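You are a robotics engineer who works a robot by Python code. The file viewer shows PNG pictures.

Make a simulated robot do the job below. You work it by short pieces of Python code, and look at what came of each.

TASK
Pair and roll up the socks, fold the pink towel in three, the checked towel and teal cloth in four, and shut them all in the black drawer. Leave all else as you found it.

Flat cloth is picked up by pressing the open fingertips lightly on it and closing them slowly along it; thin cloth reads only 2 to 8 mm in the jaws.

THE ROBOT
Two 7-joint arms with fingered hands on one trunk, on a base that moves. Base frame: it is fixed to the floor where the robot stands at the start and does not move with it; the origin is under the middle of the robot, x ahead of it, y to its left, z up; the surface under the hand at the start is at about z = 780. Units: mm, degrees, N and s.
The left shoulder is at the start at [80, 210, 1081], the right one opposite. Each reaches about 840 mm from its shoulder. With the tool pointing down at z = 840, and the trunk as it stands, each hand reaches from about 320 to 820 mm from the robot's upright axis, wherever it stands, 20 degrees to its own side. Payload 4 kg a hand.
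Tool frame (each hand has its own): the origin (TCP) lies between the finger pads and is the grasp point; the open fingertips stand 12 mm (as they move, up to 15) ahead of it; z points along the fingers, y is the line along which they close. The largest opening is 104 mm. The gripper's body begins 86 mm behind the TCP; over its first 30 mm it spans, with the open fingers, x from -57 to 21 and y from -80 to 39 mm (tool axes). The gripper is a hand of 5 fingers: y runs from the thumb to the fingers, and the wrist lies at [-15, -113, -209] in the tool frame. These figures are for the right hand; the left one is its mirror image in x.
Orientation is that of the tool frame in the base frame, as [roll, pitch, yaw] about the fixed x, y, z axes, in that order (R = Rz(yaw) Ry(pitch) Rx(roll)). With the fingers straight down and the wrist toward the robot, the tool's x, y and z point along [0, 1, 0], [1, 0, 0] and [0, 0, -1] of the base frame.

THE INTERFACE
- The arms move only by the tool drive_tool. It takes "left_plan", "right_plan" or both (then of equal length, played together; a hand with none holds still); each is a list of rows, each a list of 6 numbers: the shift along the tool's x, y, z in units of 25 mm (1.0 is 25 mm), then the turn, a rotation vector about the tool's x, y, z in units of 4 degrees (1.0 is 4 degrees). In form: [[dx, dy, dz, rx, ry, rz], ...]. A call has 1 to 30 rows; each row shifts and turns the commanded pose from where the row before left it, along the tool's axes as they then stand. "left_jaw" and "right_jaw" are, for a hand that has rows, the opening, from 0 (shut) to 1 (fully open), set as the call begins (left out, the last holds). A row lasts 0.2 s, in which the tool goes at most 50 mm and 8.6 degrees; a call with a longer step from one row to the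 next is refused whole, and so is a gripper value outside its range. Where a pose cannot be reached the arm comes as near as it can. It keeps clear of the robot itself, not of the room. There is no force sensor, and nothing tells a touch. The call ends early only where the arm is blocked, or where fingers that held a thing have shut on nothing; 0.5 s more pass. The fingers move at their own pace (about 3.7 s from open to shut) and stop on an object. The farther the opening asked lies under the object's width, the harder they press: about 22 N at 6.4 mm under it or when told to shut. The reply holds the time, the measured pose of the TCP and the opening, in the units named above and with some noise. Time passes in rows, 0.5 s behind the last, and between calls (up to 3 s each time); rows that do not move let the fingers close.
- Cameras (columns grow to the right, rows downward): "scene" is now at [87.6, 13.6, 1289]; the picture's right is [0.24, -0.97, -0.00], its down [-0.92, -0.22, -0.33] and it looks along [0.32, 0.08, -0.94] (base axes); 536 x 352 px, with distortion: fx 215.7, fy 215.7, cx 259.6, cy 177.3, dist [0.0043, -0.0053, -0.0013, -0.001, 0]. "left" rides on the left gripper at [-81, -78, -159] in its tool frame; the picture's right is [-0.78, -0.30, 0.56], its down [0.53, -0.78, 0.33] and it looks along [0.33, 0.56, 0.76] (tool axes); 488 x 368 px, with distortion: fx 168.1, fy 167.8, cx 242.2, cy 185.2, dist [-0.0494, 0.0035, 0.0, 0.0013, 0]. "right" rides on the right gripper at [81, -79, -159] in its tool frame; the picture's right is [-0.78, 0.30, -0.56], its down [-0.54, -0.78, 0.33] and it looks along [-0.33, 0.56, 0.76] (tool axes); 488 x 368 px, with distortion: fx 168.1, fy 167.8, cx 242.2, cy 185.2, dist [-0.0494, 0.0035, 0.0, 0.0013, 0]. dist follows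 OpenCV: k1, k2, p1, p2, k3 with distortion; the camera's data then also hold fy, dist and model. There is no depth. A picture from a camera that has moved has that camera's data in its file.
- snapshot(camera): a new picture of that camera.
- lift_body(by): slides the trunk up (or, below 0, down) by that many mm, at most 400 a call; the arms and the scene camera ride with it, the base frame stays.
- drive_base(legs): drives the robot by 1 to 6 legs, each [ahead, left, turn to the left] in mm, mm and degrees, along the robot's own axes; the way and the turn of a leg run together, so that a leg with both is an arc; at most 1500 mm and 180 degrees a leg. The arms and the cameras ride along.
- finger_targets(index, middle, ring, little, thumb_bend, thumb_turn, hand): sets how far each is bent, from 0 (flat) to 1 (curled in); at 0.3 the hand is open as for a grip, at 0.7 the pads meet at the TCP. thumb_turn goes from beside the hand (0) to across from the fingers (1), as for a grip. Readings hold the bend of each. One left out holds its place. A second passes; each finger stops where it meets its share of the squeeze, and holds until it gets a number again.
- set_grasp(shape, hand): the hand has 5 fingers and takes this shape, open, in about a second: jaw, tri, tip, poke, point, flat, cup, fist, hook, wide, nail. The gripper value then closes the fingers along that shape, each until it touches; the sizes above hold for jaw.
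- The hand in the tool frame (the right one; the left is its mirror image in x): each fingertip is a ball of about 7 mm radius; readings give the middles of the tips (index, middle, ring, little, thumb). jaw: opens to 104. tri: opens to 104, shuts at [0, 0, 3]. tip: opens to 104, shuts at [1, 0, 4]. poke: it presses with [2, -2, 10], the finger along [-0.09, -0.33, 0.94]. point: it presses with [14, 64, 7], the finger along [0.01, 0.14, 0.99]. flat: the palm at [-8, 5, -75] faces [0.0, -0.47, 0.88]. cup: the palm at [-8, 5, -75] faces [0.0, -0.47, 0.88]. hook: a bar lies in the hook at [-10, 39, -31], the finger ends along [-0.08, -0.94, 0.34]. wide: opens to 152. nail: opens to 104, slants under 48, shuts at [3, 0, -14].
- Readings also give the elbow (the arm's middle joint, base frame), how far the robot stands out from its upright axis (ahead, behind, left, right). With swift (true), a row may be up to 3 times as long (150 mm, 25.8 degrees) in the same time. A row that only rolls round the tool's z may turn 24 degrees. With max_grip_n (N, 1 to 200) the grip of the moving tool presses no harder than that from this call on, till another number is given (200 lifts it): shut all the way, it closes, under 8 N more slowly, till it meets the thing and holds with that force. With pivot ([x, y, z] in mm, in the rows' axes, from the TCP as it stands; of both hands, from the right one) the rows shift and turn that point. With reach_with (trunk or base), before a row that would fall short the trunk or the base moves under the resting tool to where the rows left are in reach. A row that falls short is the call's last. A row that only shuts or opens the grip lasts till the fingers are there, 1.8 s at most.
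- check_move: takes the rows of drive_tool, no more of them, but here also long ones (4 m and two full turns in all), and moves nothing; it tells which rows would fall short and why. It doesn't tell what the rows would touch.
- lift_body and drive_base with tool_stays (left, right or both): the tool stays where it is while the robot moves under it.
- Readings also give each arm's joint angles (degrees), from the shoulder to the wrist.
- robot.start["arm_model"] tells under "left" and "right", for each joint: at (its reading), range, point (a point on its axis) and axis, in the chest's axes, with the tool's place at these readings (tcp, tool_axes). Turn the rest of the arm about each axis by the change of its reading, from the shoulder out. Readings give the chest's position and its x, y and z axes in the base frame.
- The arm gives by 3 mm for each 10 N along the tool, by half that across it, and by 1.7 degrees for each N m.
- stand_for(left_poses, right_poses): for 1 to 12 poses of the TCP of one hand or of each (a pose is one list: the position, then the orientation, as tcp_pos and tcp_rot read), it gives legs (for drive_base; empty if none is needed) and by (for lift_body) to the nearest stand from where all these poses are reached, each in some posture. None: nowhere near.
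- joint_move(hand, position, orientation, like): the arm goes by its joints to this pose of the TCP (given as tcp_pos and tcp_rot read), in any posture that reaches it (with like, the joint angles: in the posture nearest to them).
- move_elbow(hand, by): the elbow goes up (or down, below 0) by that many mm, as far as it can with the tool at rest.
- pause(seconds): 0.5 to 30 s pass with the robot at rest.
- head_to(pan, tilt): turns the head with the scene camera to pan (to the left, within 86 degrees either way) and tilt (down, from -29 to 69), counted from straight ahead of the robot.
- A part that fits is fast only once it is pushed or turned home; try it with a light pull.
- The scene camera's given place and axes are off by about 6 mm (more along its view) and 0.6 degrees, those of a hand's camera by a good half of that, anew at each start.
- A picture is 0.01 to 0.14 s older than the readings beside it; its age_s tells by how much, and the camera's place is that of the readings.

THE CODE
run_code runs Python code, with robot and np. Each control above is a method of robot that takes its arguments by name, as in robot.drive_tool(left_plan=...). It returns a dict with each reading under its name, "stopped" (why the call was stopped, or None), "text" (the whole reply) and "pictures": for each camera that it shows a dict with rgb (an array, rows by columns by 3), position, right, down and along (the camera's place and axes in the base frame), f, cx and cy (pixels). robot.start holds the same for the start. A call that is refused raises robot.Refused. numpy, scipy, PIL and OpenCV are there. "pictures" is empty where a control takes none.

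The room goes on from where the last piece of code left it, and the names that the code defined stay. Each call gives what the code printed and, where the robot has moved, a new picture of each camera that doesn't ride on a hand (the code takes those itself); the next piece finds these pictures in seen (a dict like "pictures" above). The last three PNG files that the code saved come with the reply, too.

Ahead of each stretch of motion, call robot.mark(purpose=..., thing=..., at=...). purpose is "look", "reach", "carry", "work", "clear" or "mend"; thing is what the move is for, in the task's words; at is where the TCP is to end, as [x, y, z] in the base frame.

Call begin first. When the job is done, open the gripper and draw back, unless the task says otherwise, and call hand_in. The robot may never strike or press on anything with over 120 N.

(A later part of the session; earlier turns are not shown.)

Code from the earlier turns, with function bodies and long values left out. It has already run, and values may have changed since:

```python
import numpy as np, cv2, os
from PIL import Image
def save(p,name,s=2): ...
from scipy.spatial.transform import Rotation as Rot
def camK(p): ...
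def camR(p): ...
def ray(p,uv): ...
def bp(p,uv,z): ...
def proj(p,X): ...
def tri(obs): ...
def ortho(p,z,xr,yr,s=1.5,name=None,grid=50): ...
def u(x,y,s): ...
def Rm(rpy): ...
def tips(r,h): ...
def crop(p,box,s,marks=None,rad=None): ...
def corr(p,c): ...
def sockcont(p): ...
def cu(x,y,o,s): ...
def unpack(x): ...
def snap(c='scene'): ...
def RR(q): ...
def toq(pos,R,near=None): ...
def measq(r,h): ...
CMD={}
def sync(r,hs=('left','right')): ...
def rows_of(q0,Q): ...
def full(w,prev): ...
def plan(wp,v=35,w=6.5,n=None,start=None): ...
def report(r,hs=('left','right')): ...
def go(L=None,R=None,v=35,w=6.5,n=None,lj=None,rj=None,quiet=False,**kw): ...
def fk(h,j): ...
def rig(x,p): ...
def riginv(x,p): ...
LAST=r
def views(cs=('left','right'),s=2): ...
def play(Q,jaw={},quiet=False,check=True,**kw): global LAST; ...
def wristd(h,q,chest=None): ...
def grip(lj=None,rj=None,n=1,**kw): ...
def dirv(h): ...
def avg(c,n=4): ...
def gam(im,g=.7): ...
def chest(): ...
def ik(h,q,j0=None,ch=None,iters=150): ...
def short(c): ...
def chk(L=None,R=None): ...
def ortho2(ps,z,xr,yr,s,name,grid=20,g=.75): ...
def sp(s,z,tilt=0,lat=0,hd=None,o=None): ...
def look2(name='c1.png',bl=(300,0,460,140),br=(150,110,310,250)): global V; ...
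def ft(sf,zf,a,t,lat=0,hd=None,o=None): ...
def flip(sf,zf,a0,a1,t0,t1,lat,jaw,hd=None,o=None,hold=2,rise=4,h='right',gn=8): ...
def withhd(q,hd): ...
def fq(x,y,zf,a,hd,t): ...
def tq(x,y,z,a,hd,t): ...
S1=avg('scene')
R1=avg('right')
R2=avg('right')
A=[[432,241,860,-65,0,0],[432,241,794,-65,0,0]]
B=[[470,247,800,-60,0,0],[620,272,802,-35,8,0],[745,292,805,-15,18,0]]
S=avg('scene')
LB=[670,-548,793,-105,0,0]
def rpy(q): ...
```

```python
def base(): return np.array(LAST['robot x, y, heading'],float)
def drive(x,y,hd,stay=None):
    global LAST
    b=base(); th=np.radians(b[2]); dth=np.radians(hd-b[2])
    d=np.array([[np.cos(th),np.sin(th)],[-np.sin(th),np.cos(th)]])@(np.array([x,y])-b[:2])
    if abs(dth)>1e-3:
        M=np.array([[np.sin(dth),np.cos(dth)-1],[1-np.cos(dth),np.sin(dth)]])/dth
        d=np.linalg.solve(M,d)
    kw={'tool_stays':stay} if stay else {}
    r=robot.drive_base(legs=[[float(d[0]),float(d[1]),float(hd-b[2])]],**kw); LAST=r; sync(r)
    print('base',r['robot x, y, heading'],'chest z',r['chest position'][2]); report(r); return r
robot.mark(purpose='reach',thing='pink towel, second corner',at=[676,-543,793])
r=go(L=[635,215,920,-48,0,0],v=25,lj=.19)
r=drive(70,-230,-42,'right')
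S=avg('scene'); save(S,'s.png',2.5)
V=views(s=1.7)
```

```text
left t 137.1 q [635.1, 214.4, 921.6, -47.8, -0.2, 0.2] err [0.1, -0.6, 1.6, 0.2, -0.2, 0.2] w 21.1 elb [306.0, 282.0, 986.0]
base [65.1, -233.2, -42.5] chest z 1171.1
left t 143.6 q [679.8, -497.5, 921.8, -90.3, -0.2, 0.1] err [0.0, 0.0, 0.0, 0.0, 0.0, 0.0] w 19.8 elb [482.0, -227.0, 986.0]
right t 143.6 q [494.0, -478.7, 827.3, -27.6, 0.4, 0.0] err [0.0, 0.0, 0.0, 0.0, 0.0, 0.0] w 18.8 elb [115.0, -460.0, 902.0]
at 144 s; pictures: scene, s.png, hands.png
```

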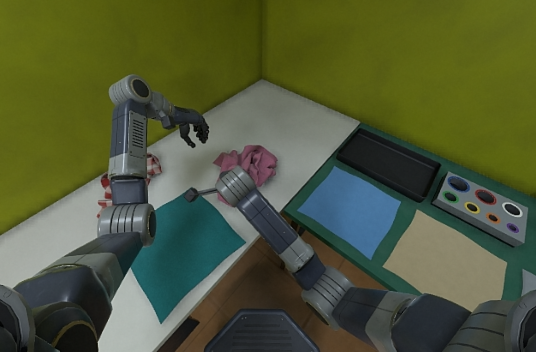

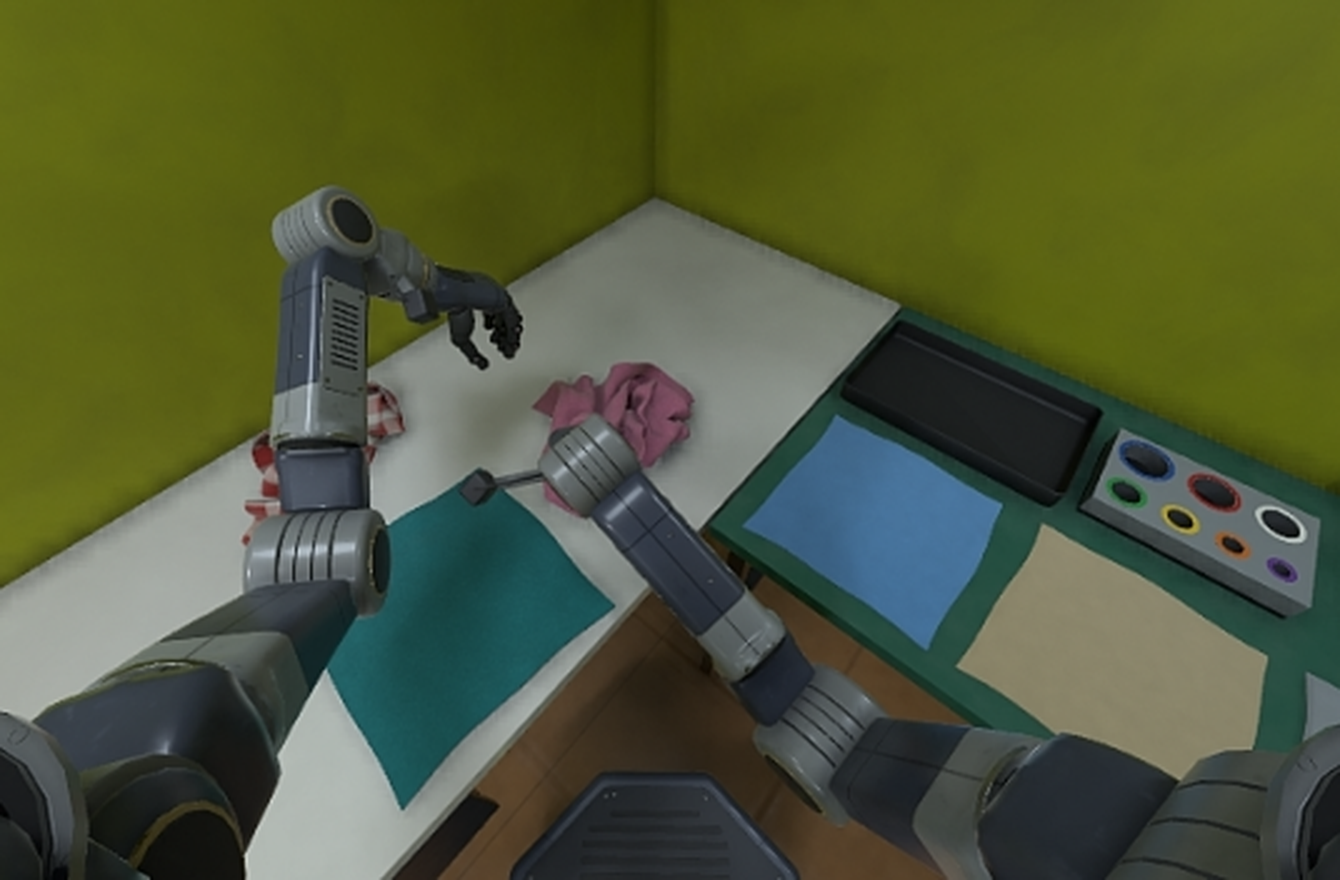

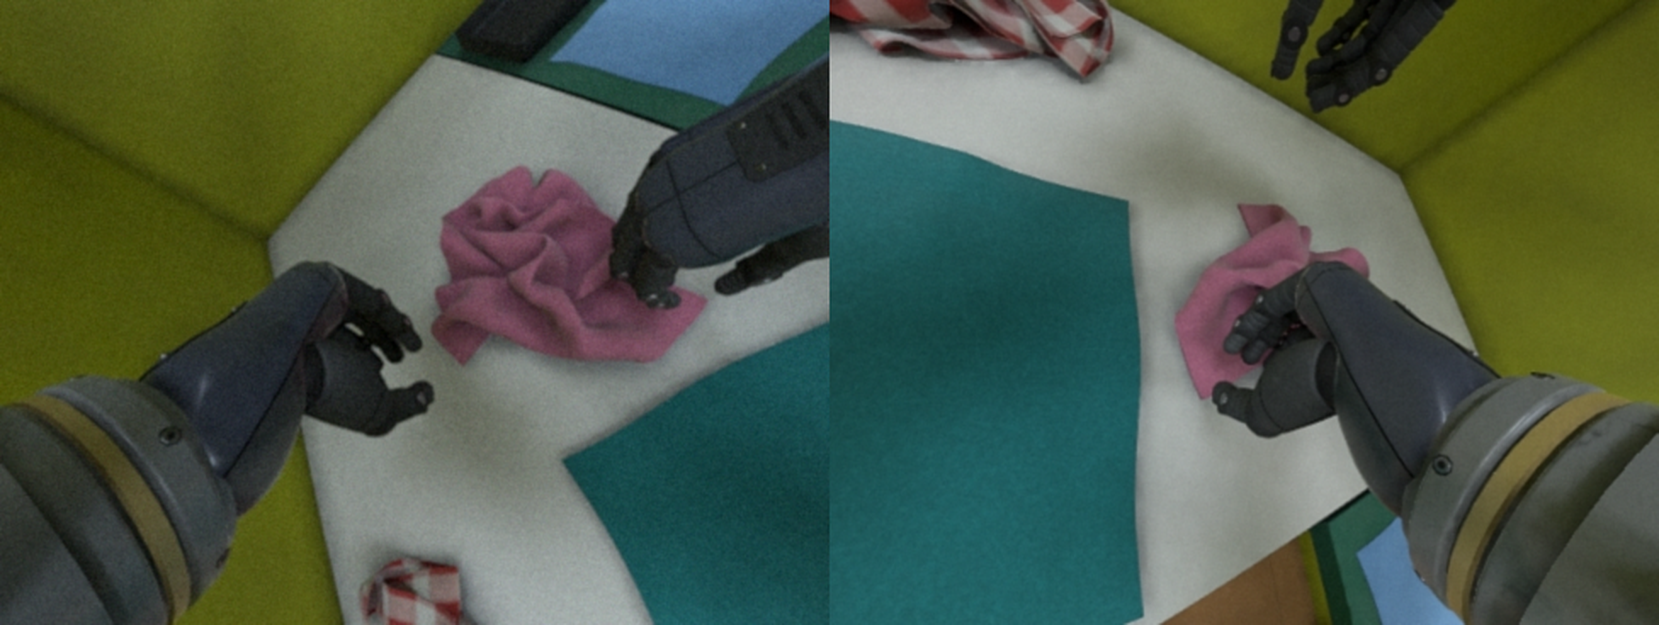

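```python
print(CMD, base())
V={'left':avg('left'),'right':avg('right')}
ortho2([V['left'],V['right']],783,(440,740),(-680,-430),3,'o1.png',grid=20,g=.8)
Image.fromarray(gam(crop(V['left'],(230,80,430,230),7),.8)).save('c1.png')
```

```text
{'left': array([ 6.79800000e+02, -4.97500000e+02,  9.21800000e+02, -9.02996509e+01,
       -1.99999695e-01,  1.00000609e-01]), 'right': array([ 4.940e+02, -4.787e+02,  8.273e+02, -2.760e+01,  4.000e-01,
        0.000e+00])} [  65.1 -233.2  -42.5]
at 144 s; pictures: o1.png, c1.png
```

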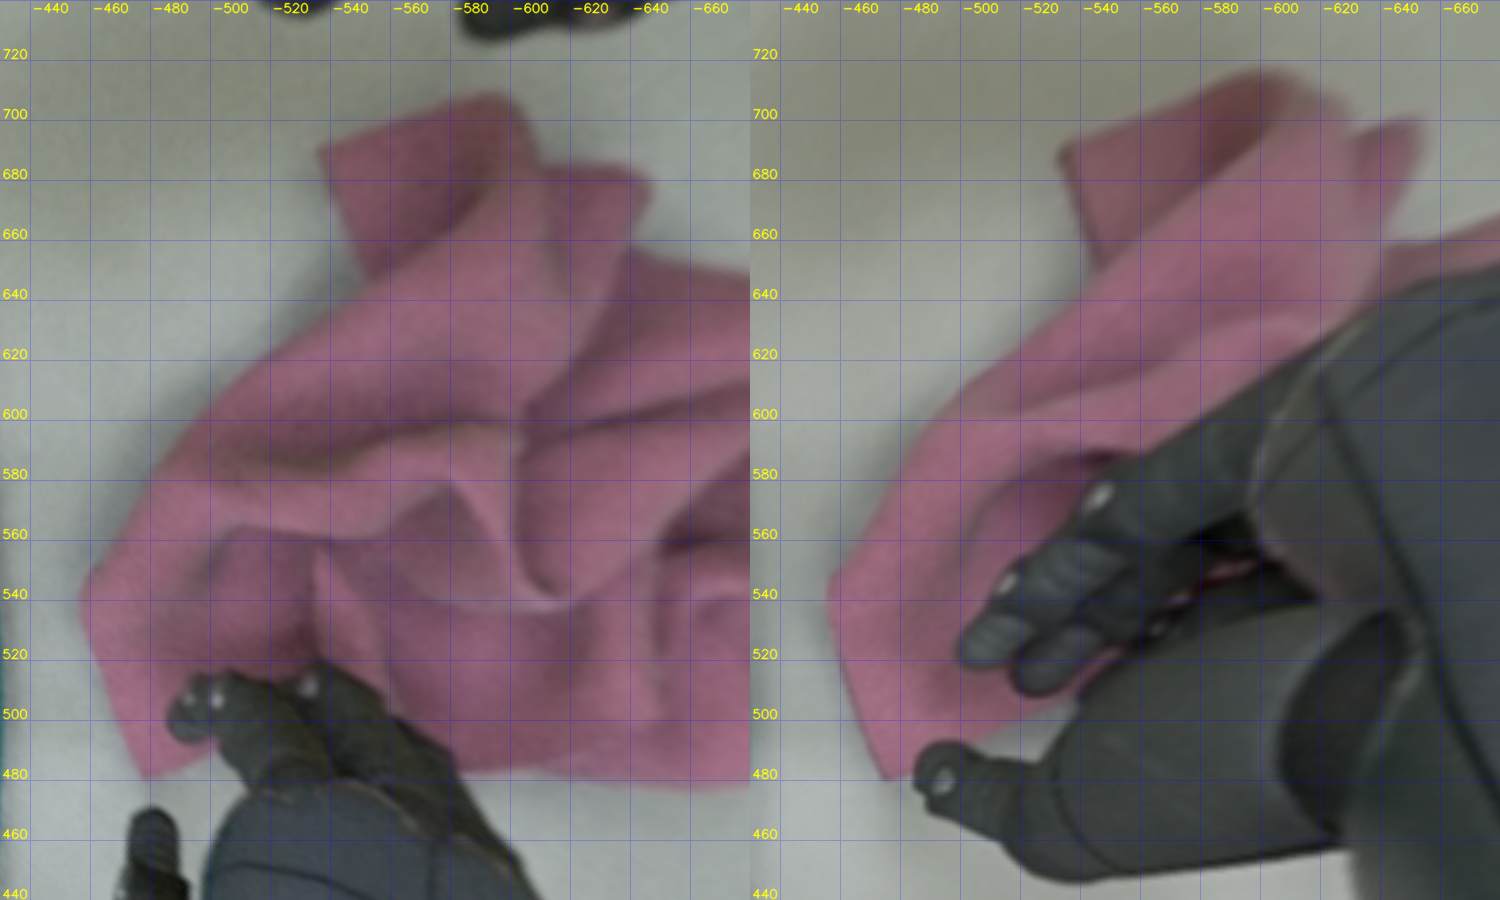

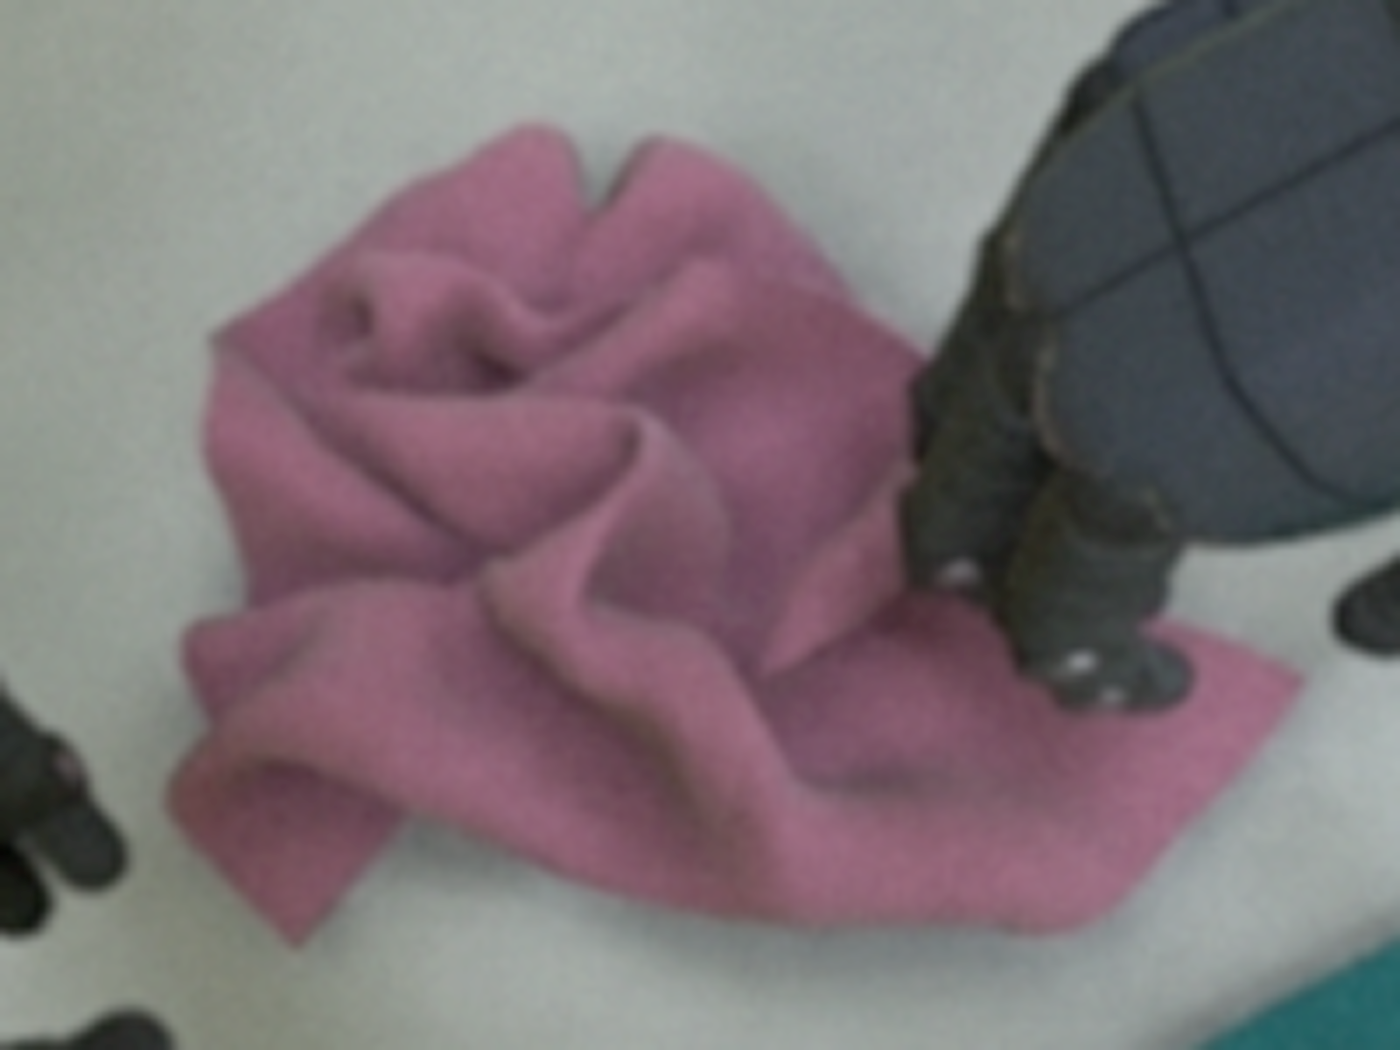

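```python
A=[[684,-545,840,-95,0,0],[685,-551,790,-95,2,0]]; B=[[497,-483,815,-27,1,0],[498,-484,790,-27,2,0]]
if chk(L=A,R=B):
    r=go(L=A,R=B,v=[25,11],lj=.17,rj=.18)
    r=grip(0,0,n=2,max_grip_n=200); print(r['left_fingertips'],r['right_fingertips'])
    robot.mark(purpose='work',thing='spread the pink towel',at=[690,-480,900])
    r=go(L=[[688,-545,815],[690,-505,870]],R=[[496,-482,815],[480,-470,870]],v=[10,20])
    V=views(s=1.7); save(avg('scene'),'s.png',2.5)
```

```text
['every row is in reach']
left t 145.9 q [684.8, -551.7, 793.9, -95.1, 2.1, 0.0] err [-0.2, -0.7, 3.9, -0.1, 0.1, 0.0] w 18.5 elb [470.0, -249.0, 987.0]
right t 145.9 q [498.0, -484.2, 794.4, -27.0, 2.2, 0.1] err [0.0, -0.2, 4.4, -0.0, 0.2, 0.1] w 19.1 elb [100.0, -460.0, 895.0]
left t 147.6 q [684.6, -552.3, 794.5, -95.1, 2.2, 0.1] err [-0.4, -1.3, 4.5, -0.1, 0.2, 0.1] w 0.0 elb [470.0, -250.0, 987.0]
right t 147.6 q [497.9, -484.0, 794.5, -27.0, 2.2, 0.2] err [-0.1, -0.0, 4.5, -0.0, 0.2, 0.2] w 0.0 elb [100.0, -460.0, 895.0]
[[-5.7, 2.1, 4.2], [12.1, 6.0, 5.0], [27.9, -1.3, 0.7], [42.7, 1.9, -12.2], [0.8, -4.1, 2.6]] [[7.6, 1.5, 4.0], [-10.0, 0.8, 3.3], [-28.1, -0.1, -0.3], [-42.4, 2.1, -11.9], [-1.2, -2.2, 1.9]]
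left t 150.0 q [688.9, -506.1, 869.4, -95.1, 1.9, -0.2] err [-1.1, -1.1, -0.6, -0.1, -0.1, -0.2] w 0.0 elb [477.0, -226.0, 980.0]
right t 150.0 q [479.2, -470.7, 869.4, -27.0, 1.9, -0.0] err [-0.8, -0.7, -0.6, -0.0, -0.1, -0.0] w 0.0 elb [118.0, -459.0, 903.0]
at 150 s; pictures: scene, hands.png, s.png
```

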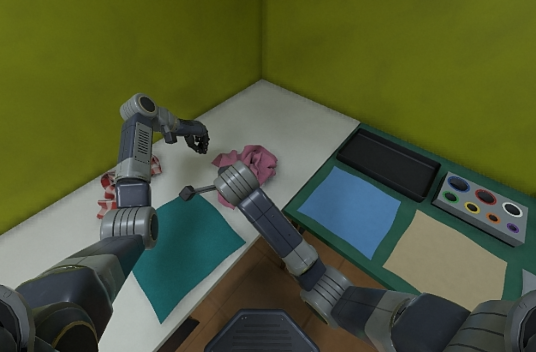

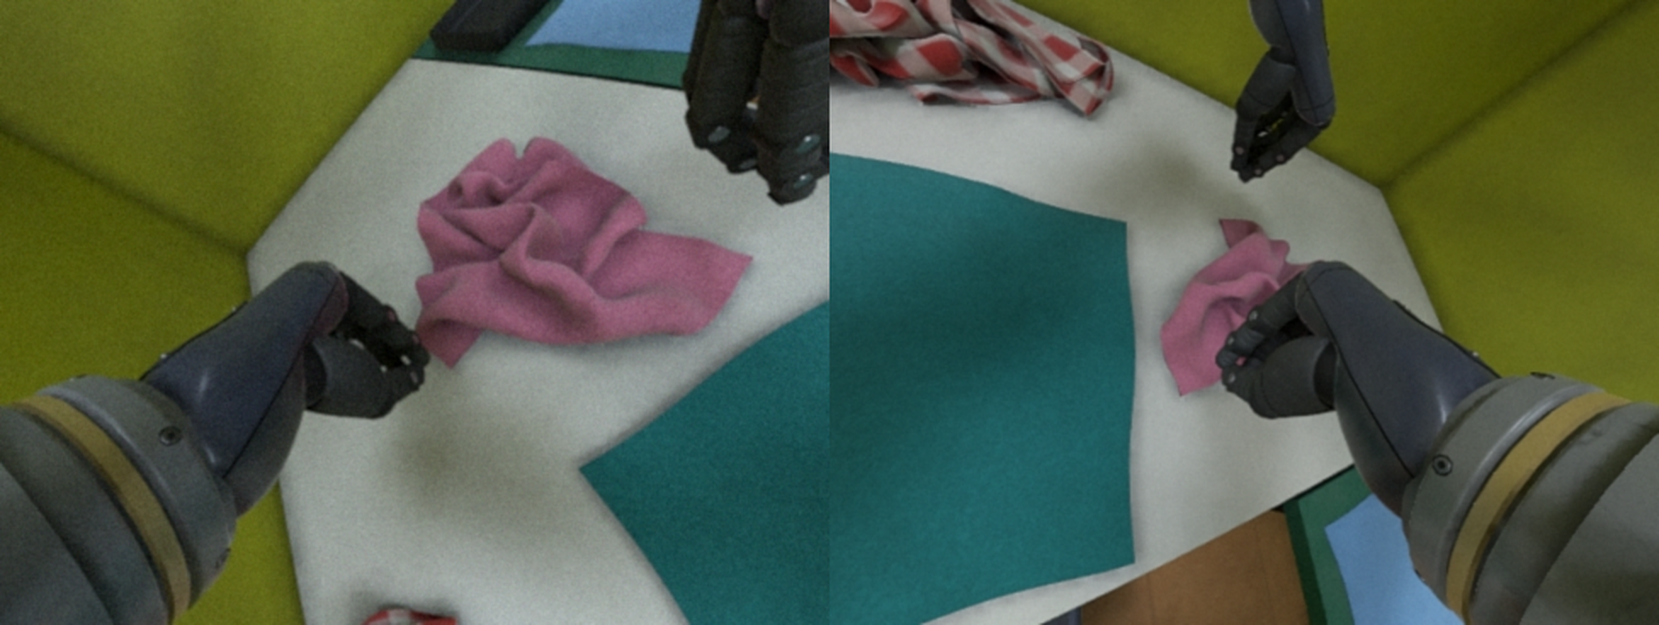

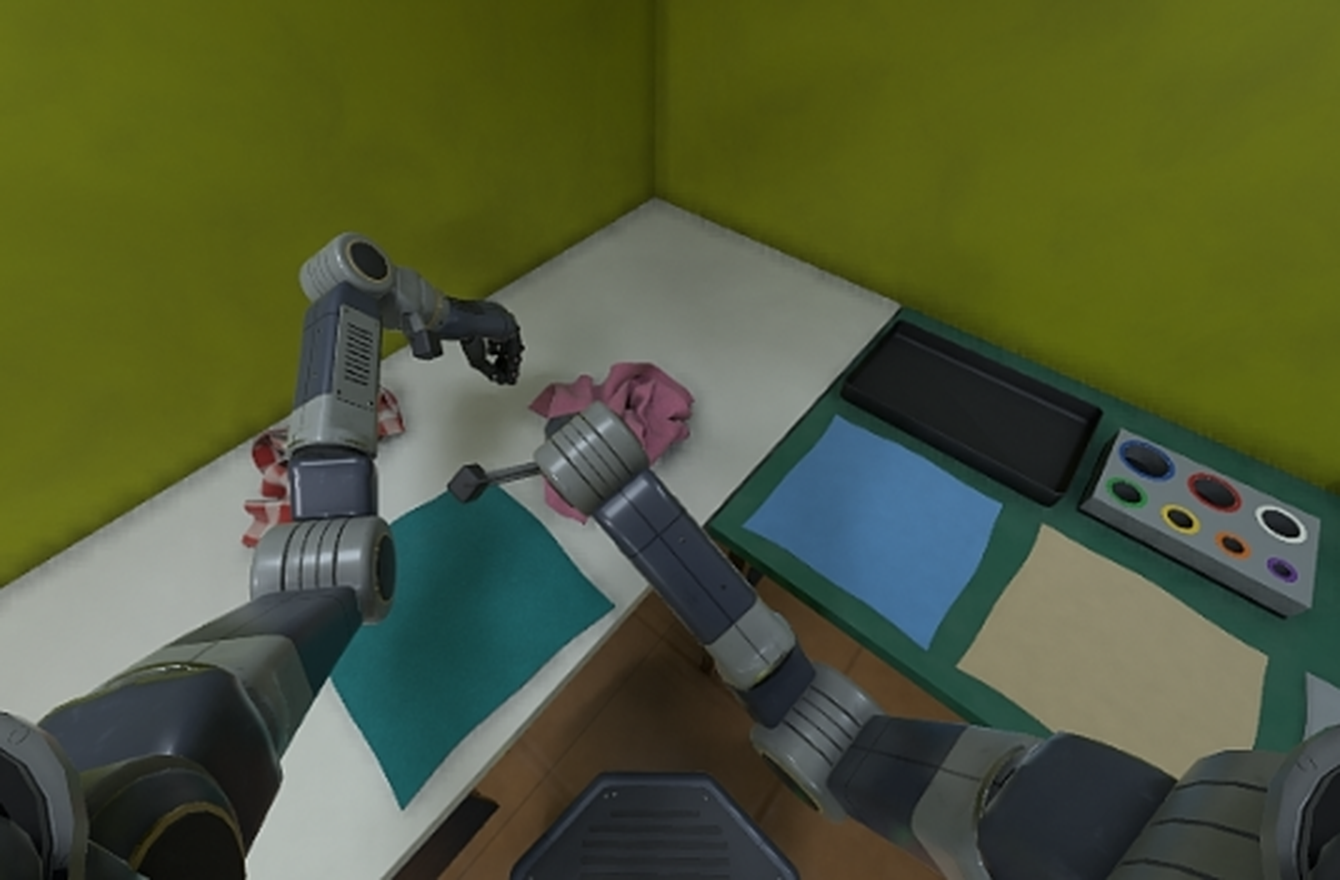

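```python
V={'left':avg('left'),'right':avg('right')}
ortho2([V['left'],V['right']],783,(440,740),(-680,-430),3,'o1.png',grid=20,g=.8)
Image.fromarray(gam(crop(V['left'],(230,70,460,230),6),.8)).save('c1.png')
```

```text
at 150 s; pictures: o1.png, c1.png
```

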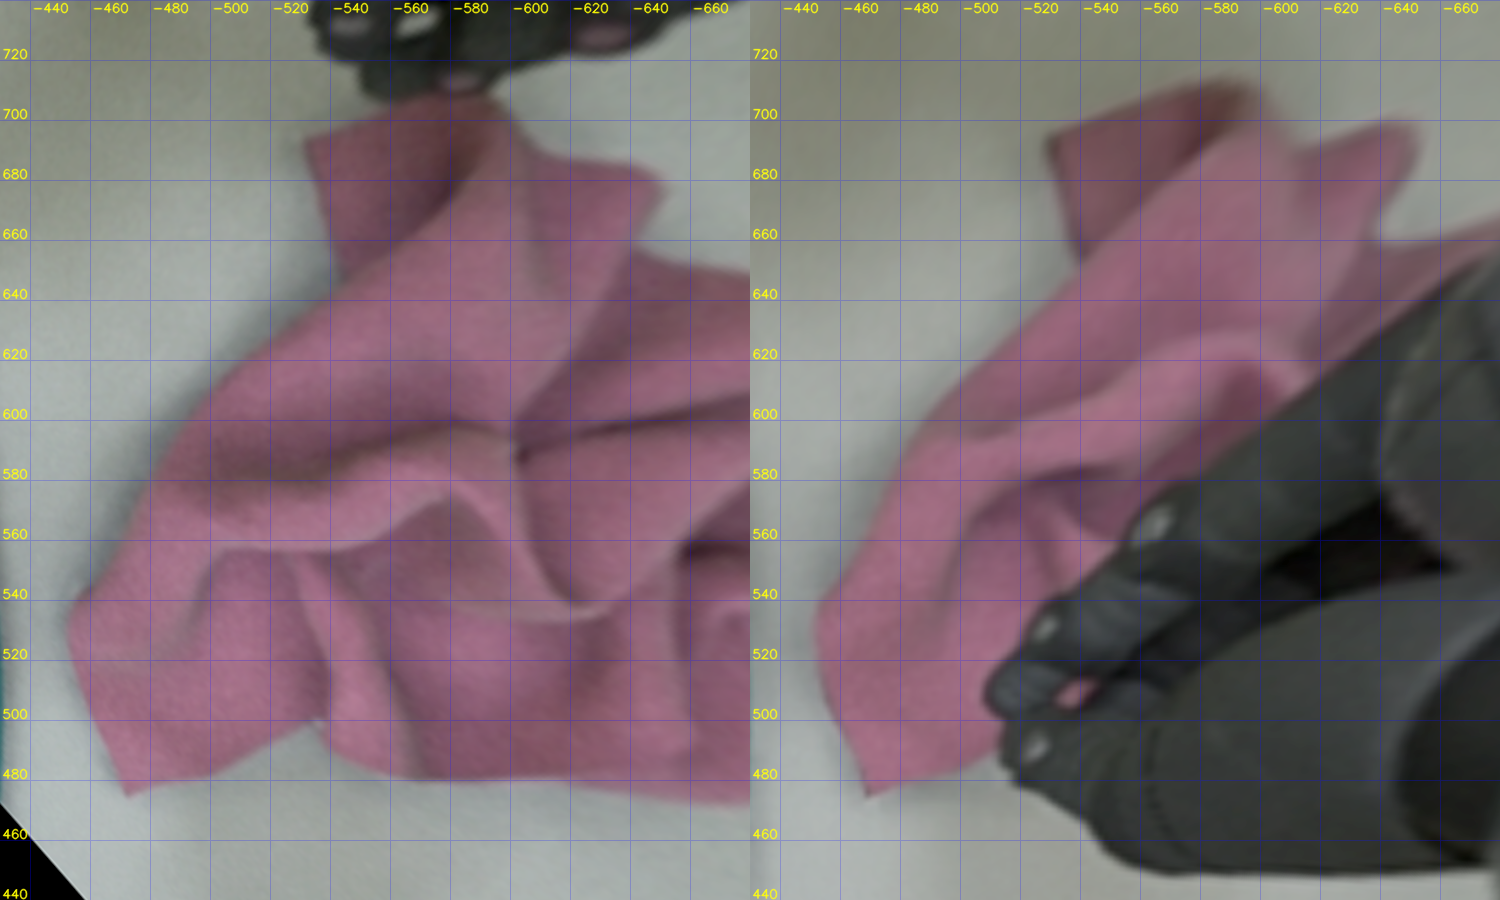

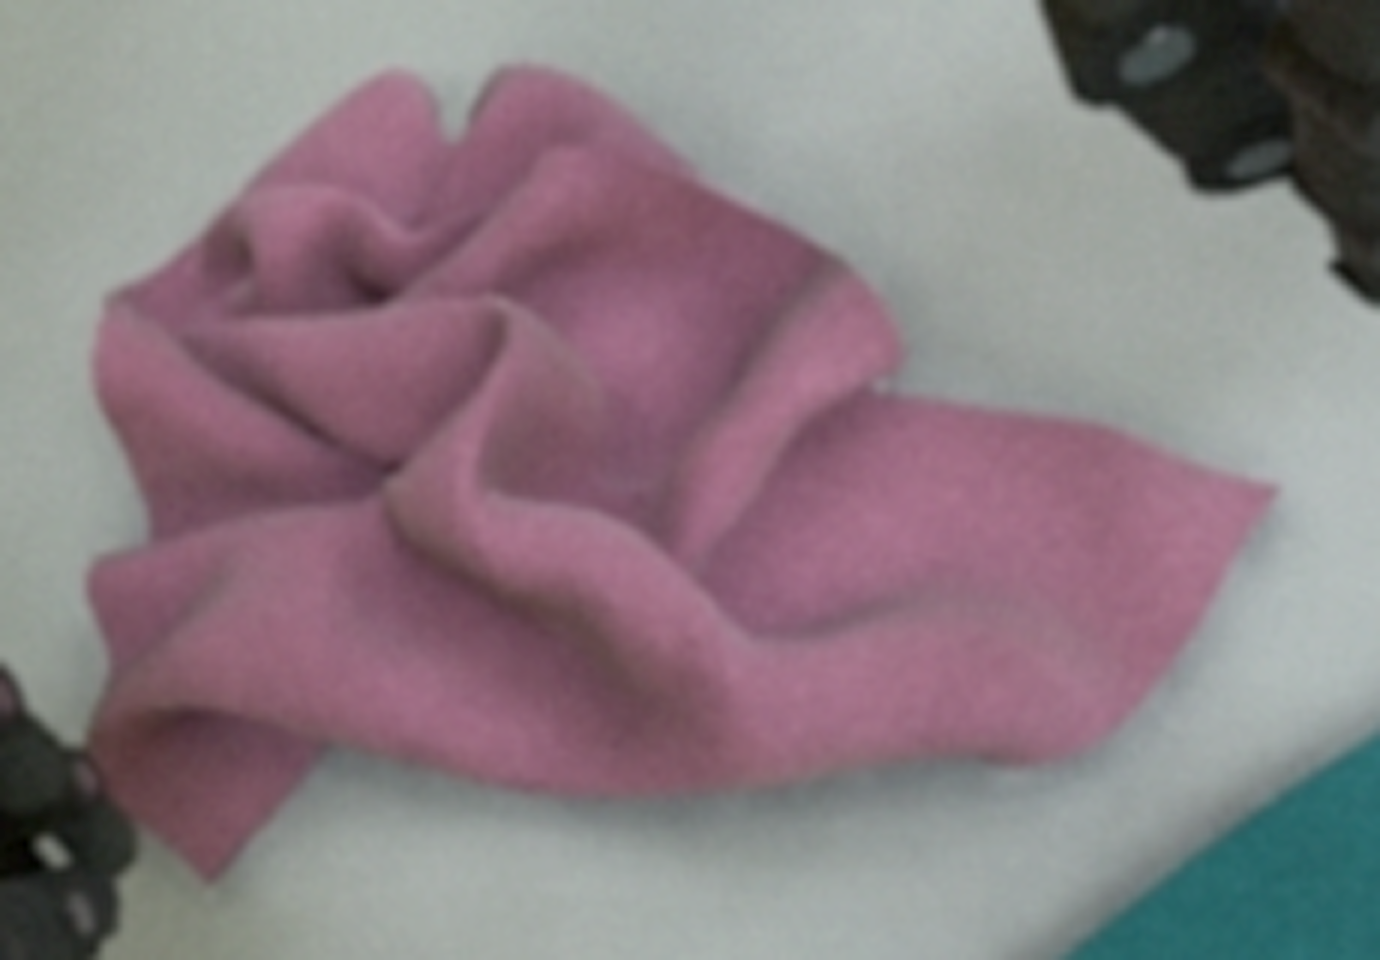

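```python
robot.mark(purpose='mend',thing='pink towel, pinch the corners again',at=[688,-560,793])
A=[[686,-548,828,-82,2,0],[687,-556,803,-81,2,0],[688,-561,790,-81,2,0]]; B=[[505,-487,832,-30,3,0],[509,-489,808,-30,3,0],[509,-489,790,-30,3,0]]
if chk(L=A,R=B):
    r=go(L=A,R=B,v=[14,11,8],lj=.32,rj=.44)
    V=views(s=1.7)
    r=grip(0,0,n=2,max_grip_n=7); print(r['left_fingertips'],r['right_fingertips'])
    look2(bl=(190,150,350,290),br=(150,150,310,290))
```

```text
['every row is in reach']
left t 152.5 q [686.4, -562.3, 794.3, -81.1, 2.1, 0.0] err [-1.6, -1.3, 4.3, -0.1, 0.1, 0.0] w 33.7 elb [453.0, -247.0, 968.0]
right t 152.5 q [508.9, -489.9, 794.6, -30.0, 3.0, 0.1] err [-0.1, -0.9, 4.6, -0.0, -0.0, 0.1] w 46.5 elb [109.0, -460.0, 899.0]
left t 155.3 q [686.9, -563.3, 795.2, -81.1, 2.2, 0.1] err [-1.1, -2.3, 5.2, -0.1, 0.2, 0.1] w 0.0 elb [454.0, -247.0, 969.0]
right t 155.3 q [509.4, -489.5, 795.4, -30.0, 3.3, 0.1] err [0.4, -0.5, 5.4, -0.0, 0.3, 0.1] w 0.0 elb [109.0, -460.0, 899.0]
[[-7.0, 4.2, 5.3], [11.8, 4.5, 4.0], [27.6, -0.3, 0.6], [43.2, 2.2, -12.1], [-0.2, -10.6, 4.5]] [[5.9, 3.8, 4.6], [-12.0, 3.5, 4.4], [-28.4, 0.0, 0.0], [-43.6, 1.0, -12.5], [-1.1, -14.0, 3.4]]
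at 155 s; pictures: scene, hands.png, c1.png
```

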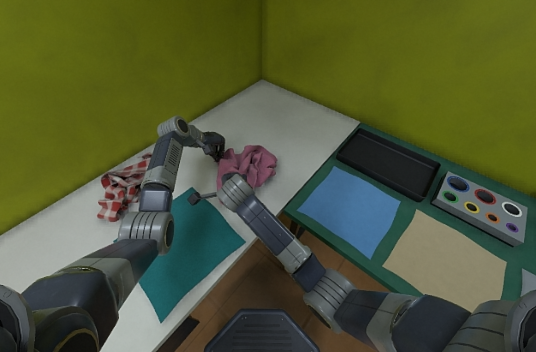

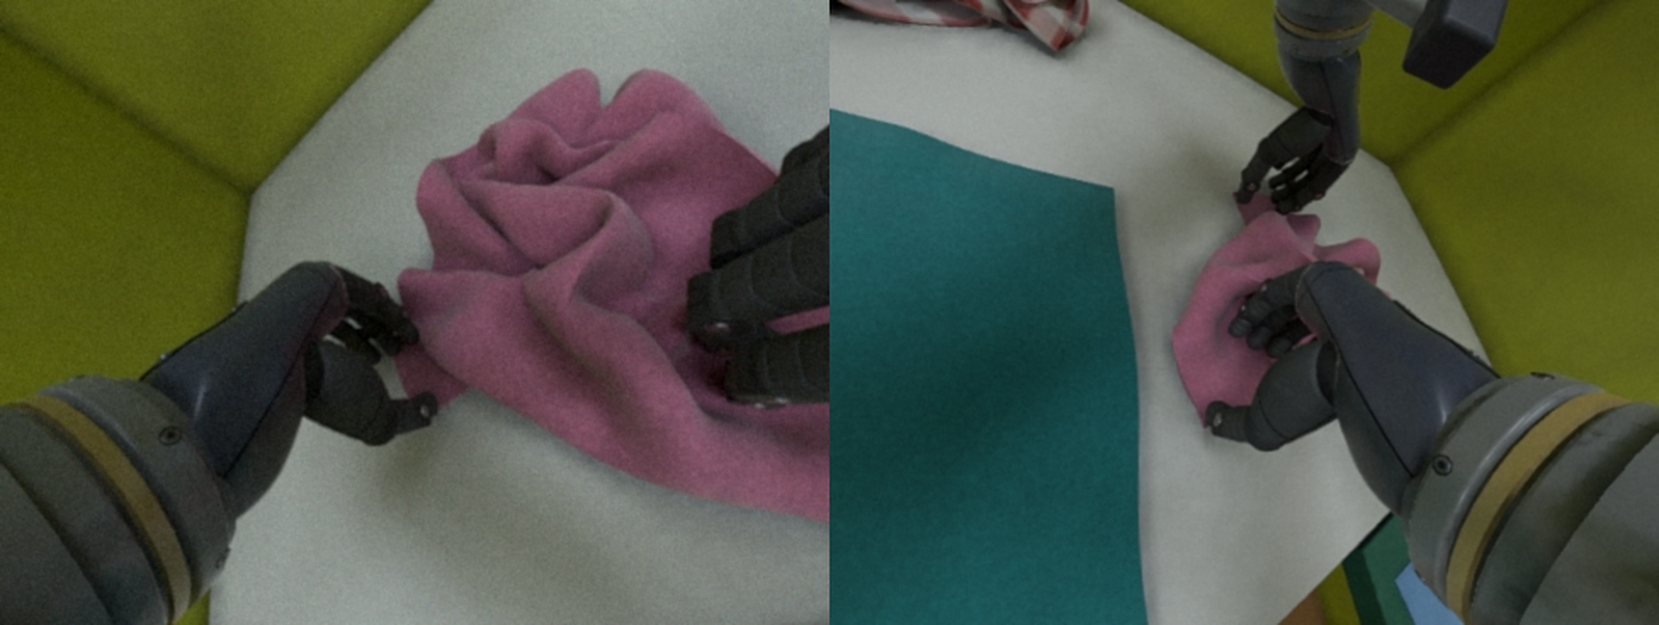

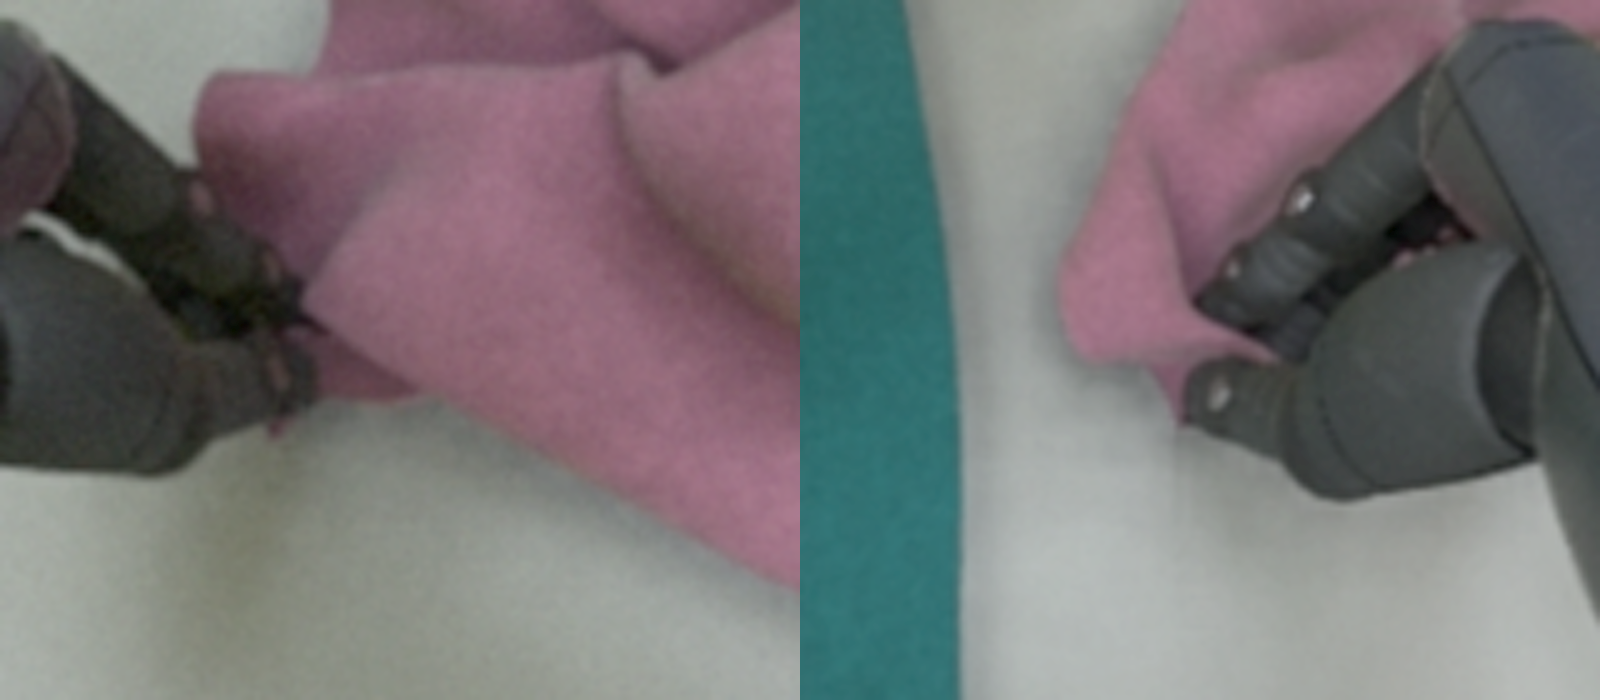

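```python
robot.mark(purpose='work',thing='spread the pink towel',at=[680,-480,1000])
A=[[688,-556,820,-81,2,0],[675,-490,990,-72,15,0]]; B=[[508,-490,820,-30,3,0],[450,-590,990,-22,15,0]]
if chk(L=A,R=B):
    r=go(L=A,R=B,v=[10,25],lj=0,rj=0,max_grip_n=12); print(r['left_fingertips'][4],r['right_fingertips'][4])
    V=views(s=1.7); save(avg('scene'),'s.png',2.5)
```

```text
['every row is in reach']
left t 158.3 q [673.8, -491.8, 989.5, -71.9, 14.8, -0.1] err [-1.2, -1.8, -0.5, 0.1, -0.2, -0.1] w 0.0 elb [455.0, -213.0, 953.0]
right t 158.3 q [449.3, -591.6, 989.0, -22.1, 14.9, 0.0] err [-0.7, -1.6, -1.0, -0.1, -0.1, 0.0] w 0.0 elb [126.0, -501.0, 914.0]
[0.4, -10.6, 3.8] [-1.6, -11.9, 4.4]
at 159 s; pictures: scene, hands.png, s.png
```

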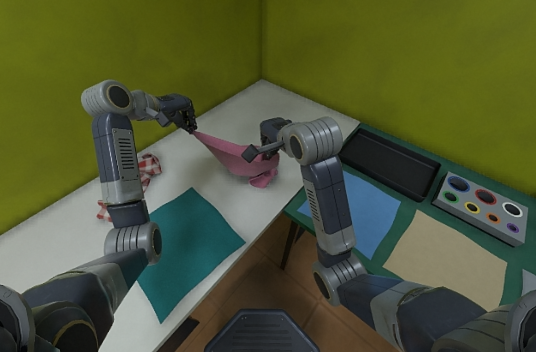

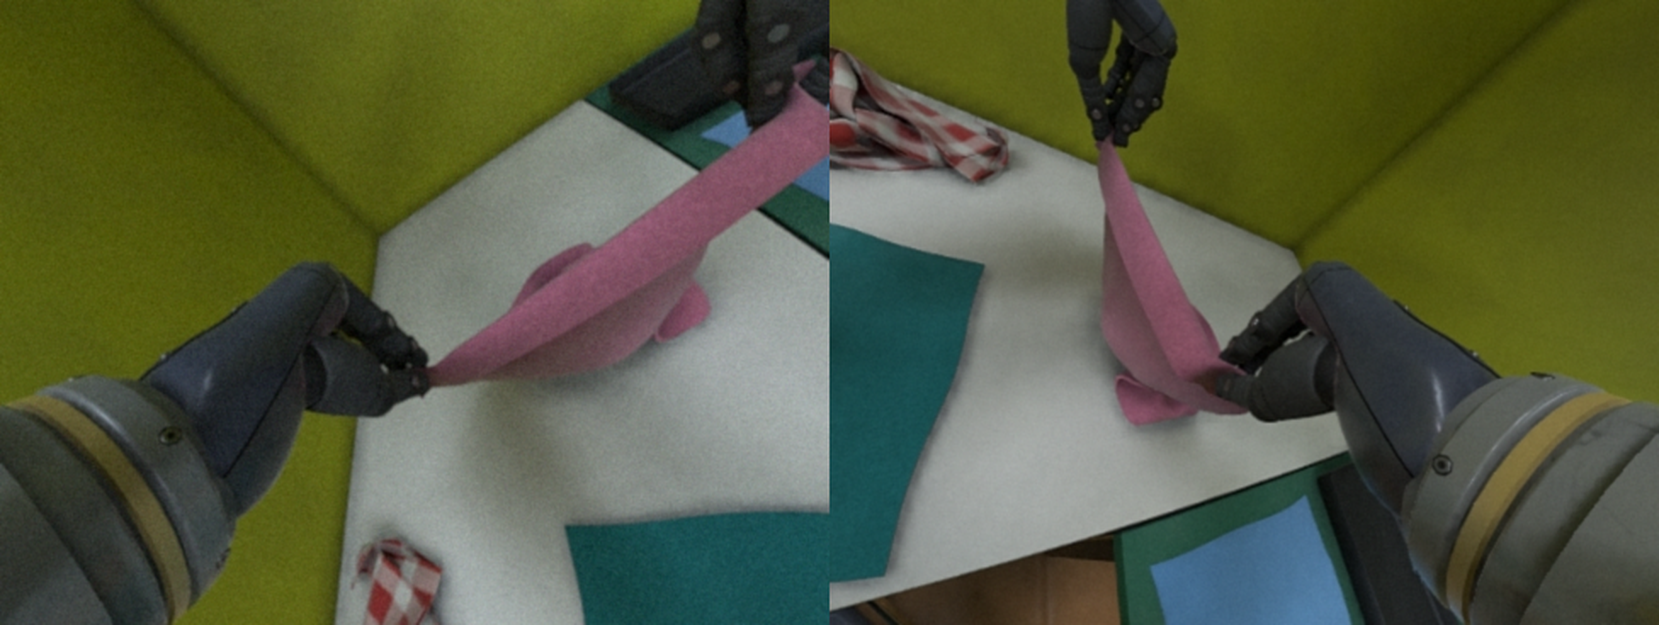

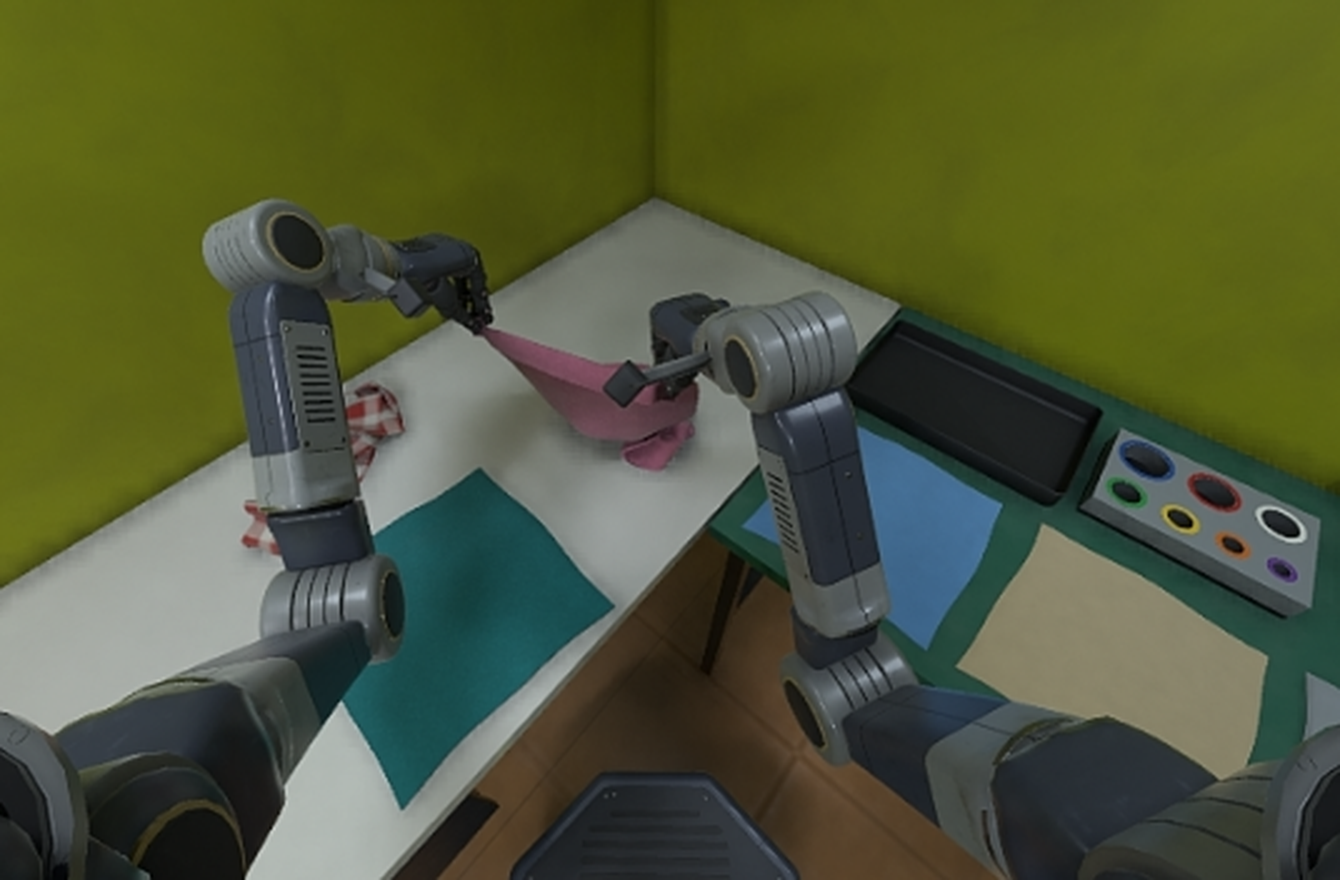

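```python
def lift(by,stay=None):
    global LAST
    kw={'tool_stays':stay} if stay else {}
    r=robot.lift_body(by=float(by),**kw); LAST=r; sync(r); print('chest z',r['chest position'][2]); report(r); return r
r=lift(200)
print(r['left_fingertips'][4],r['right_fingertips'][4])
V=views(s=1.7); S=avg('scene'); Image.fromarray(gam(crop(S,(150,100,350,260),6),.8)).save('c1.png')
```

```text
chest z 1370.9
left t 162.0 q [674.0, -492.0, 1188.6, -71.9, 14.8, -0.1] err [0.0, 0.0, 0.0, 0.0, 0.0, 0.0] w 0.0 elb [455.0, -213.0, 1153.0]
right t 162.0 q [450.2, -591.9, 1187.9, -22.1, 14.8, 0.0] err [0.0, 0.0, 0.0, 0.0, 0.0, 0.0] w 0.0 elb [125.0, -501.0, 1114.0]
[0.4, -10.6, 3.8] [-1.6, -11.9, 4.4]
at 163 s; pictures: scene, hands.png, c1.png
```

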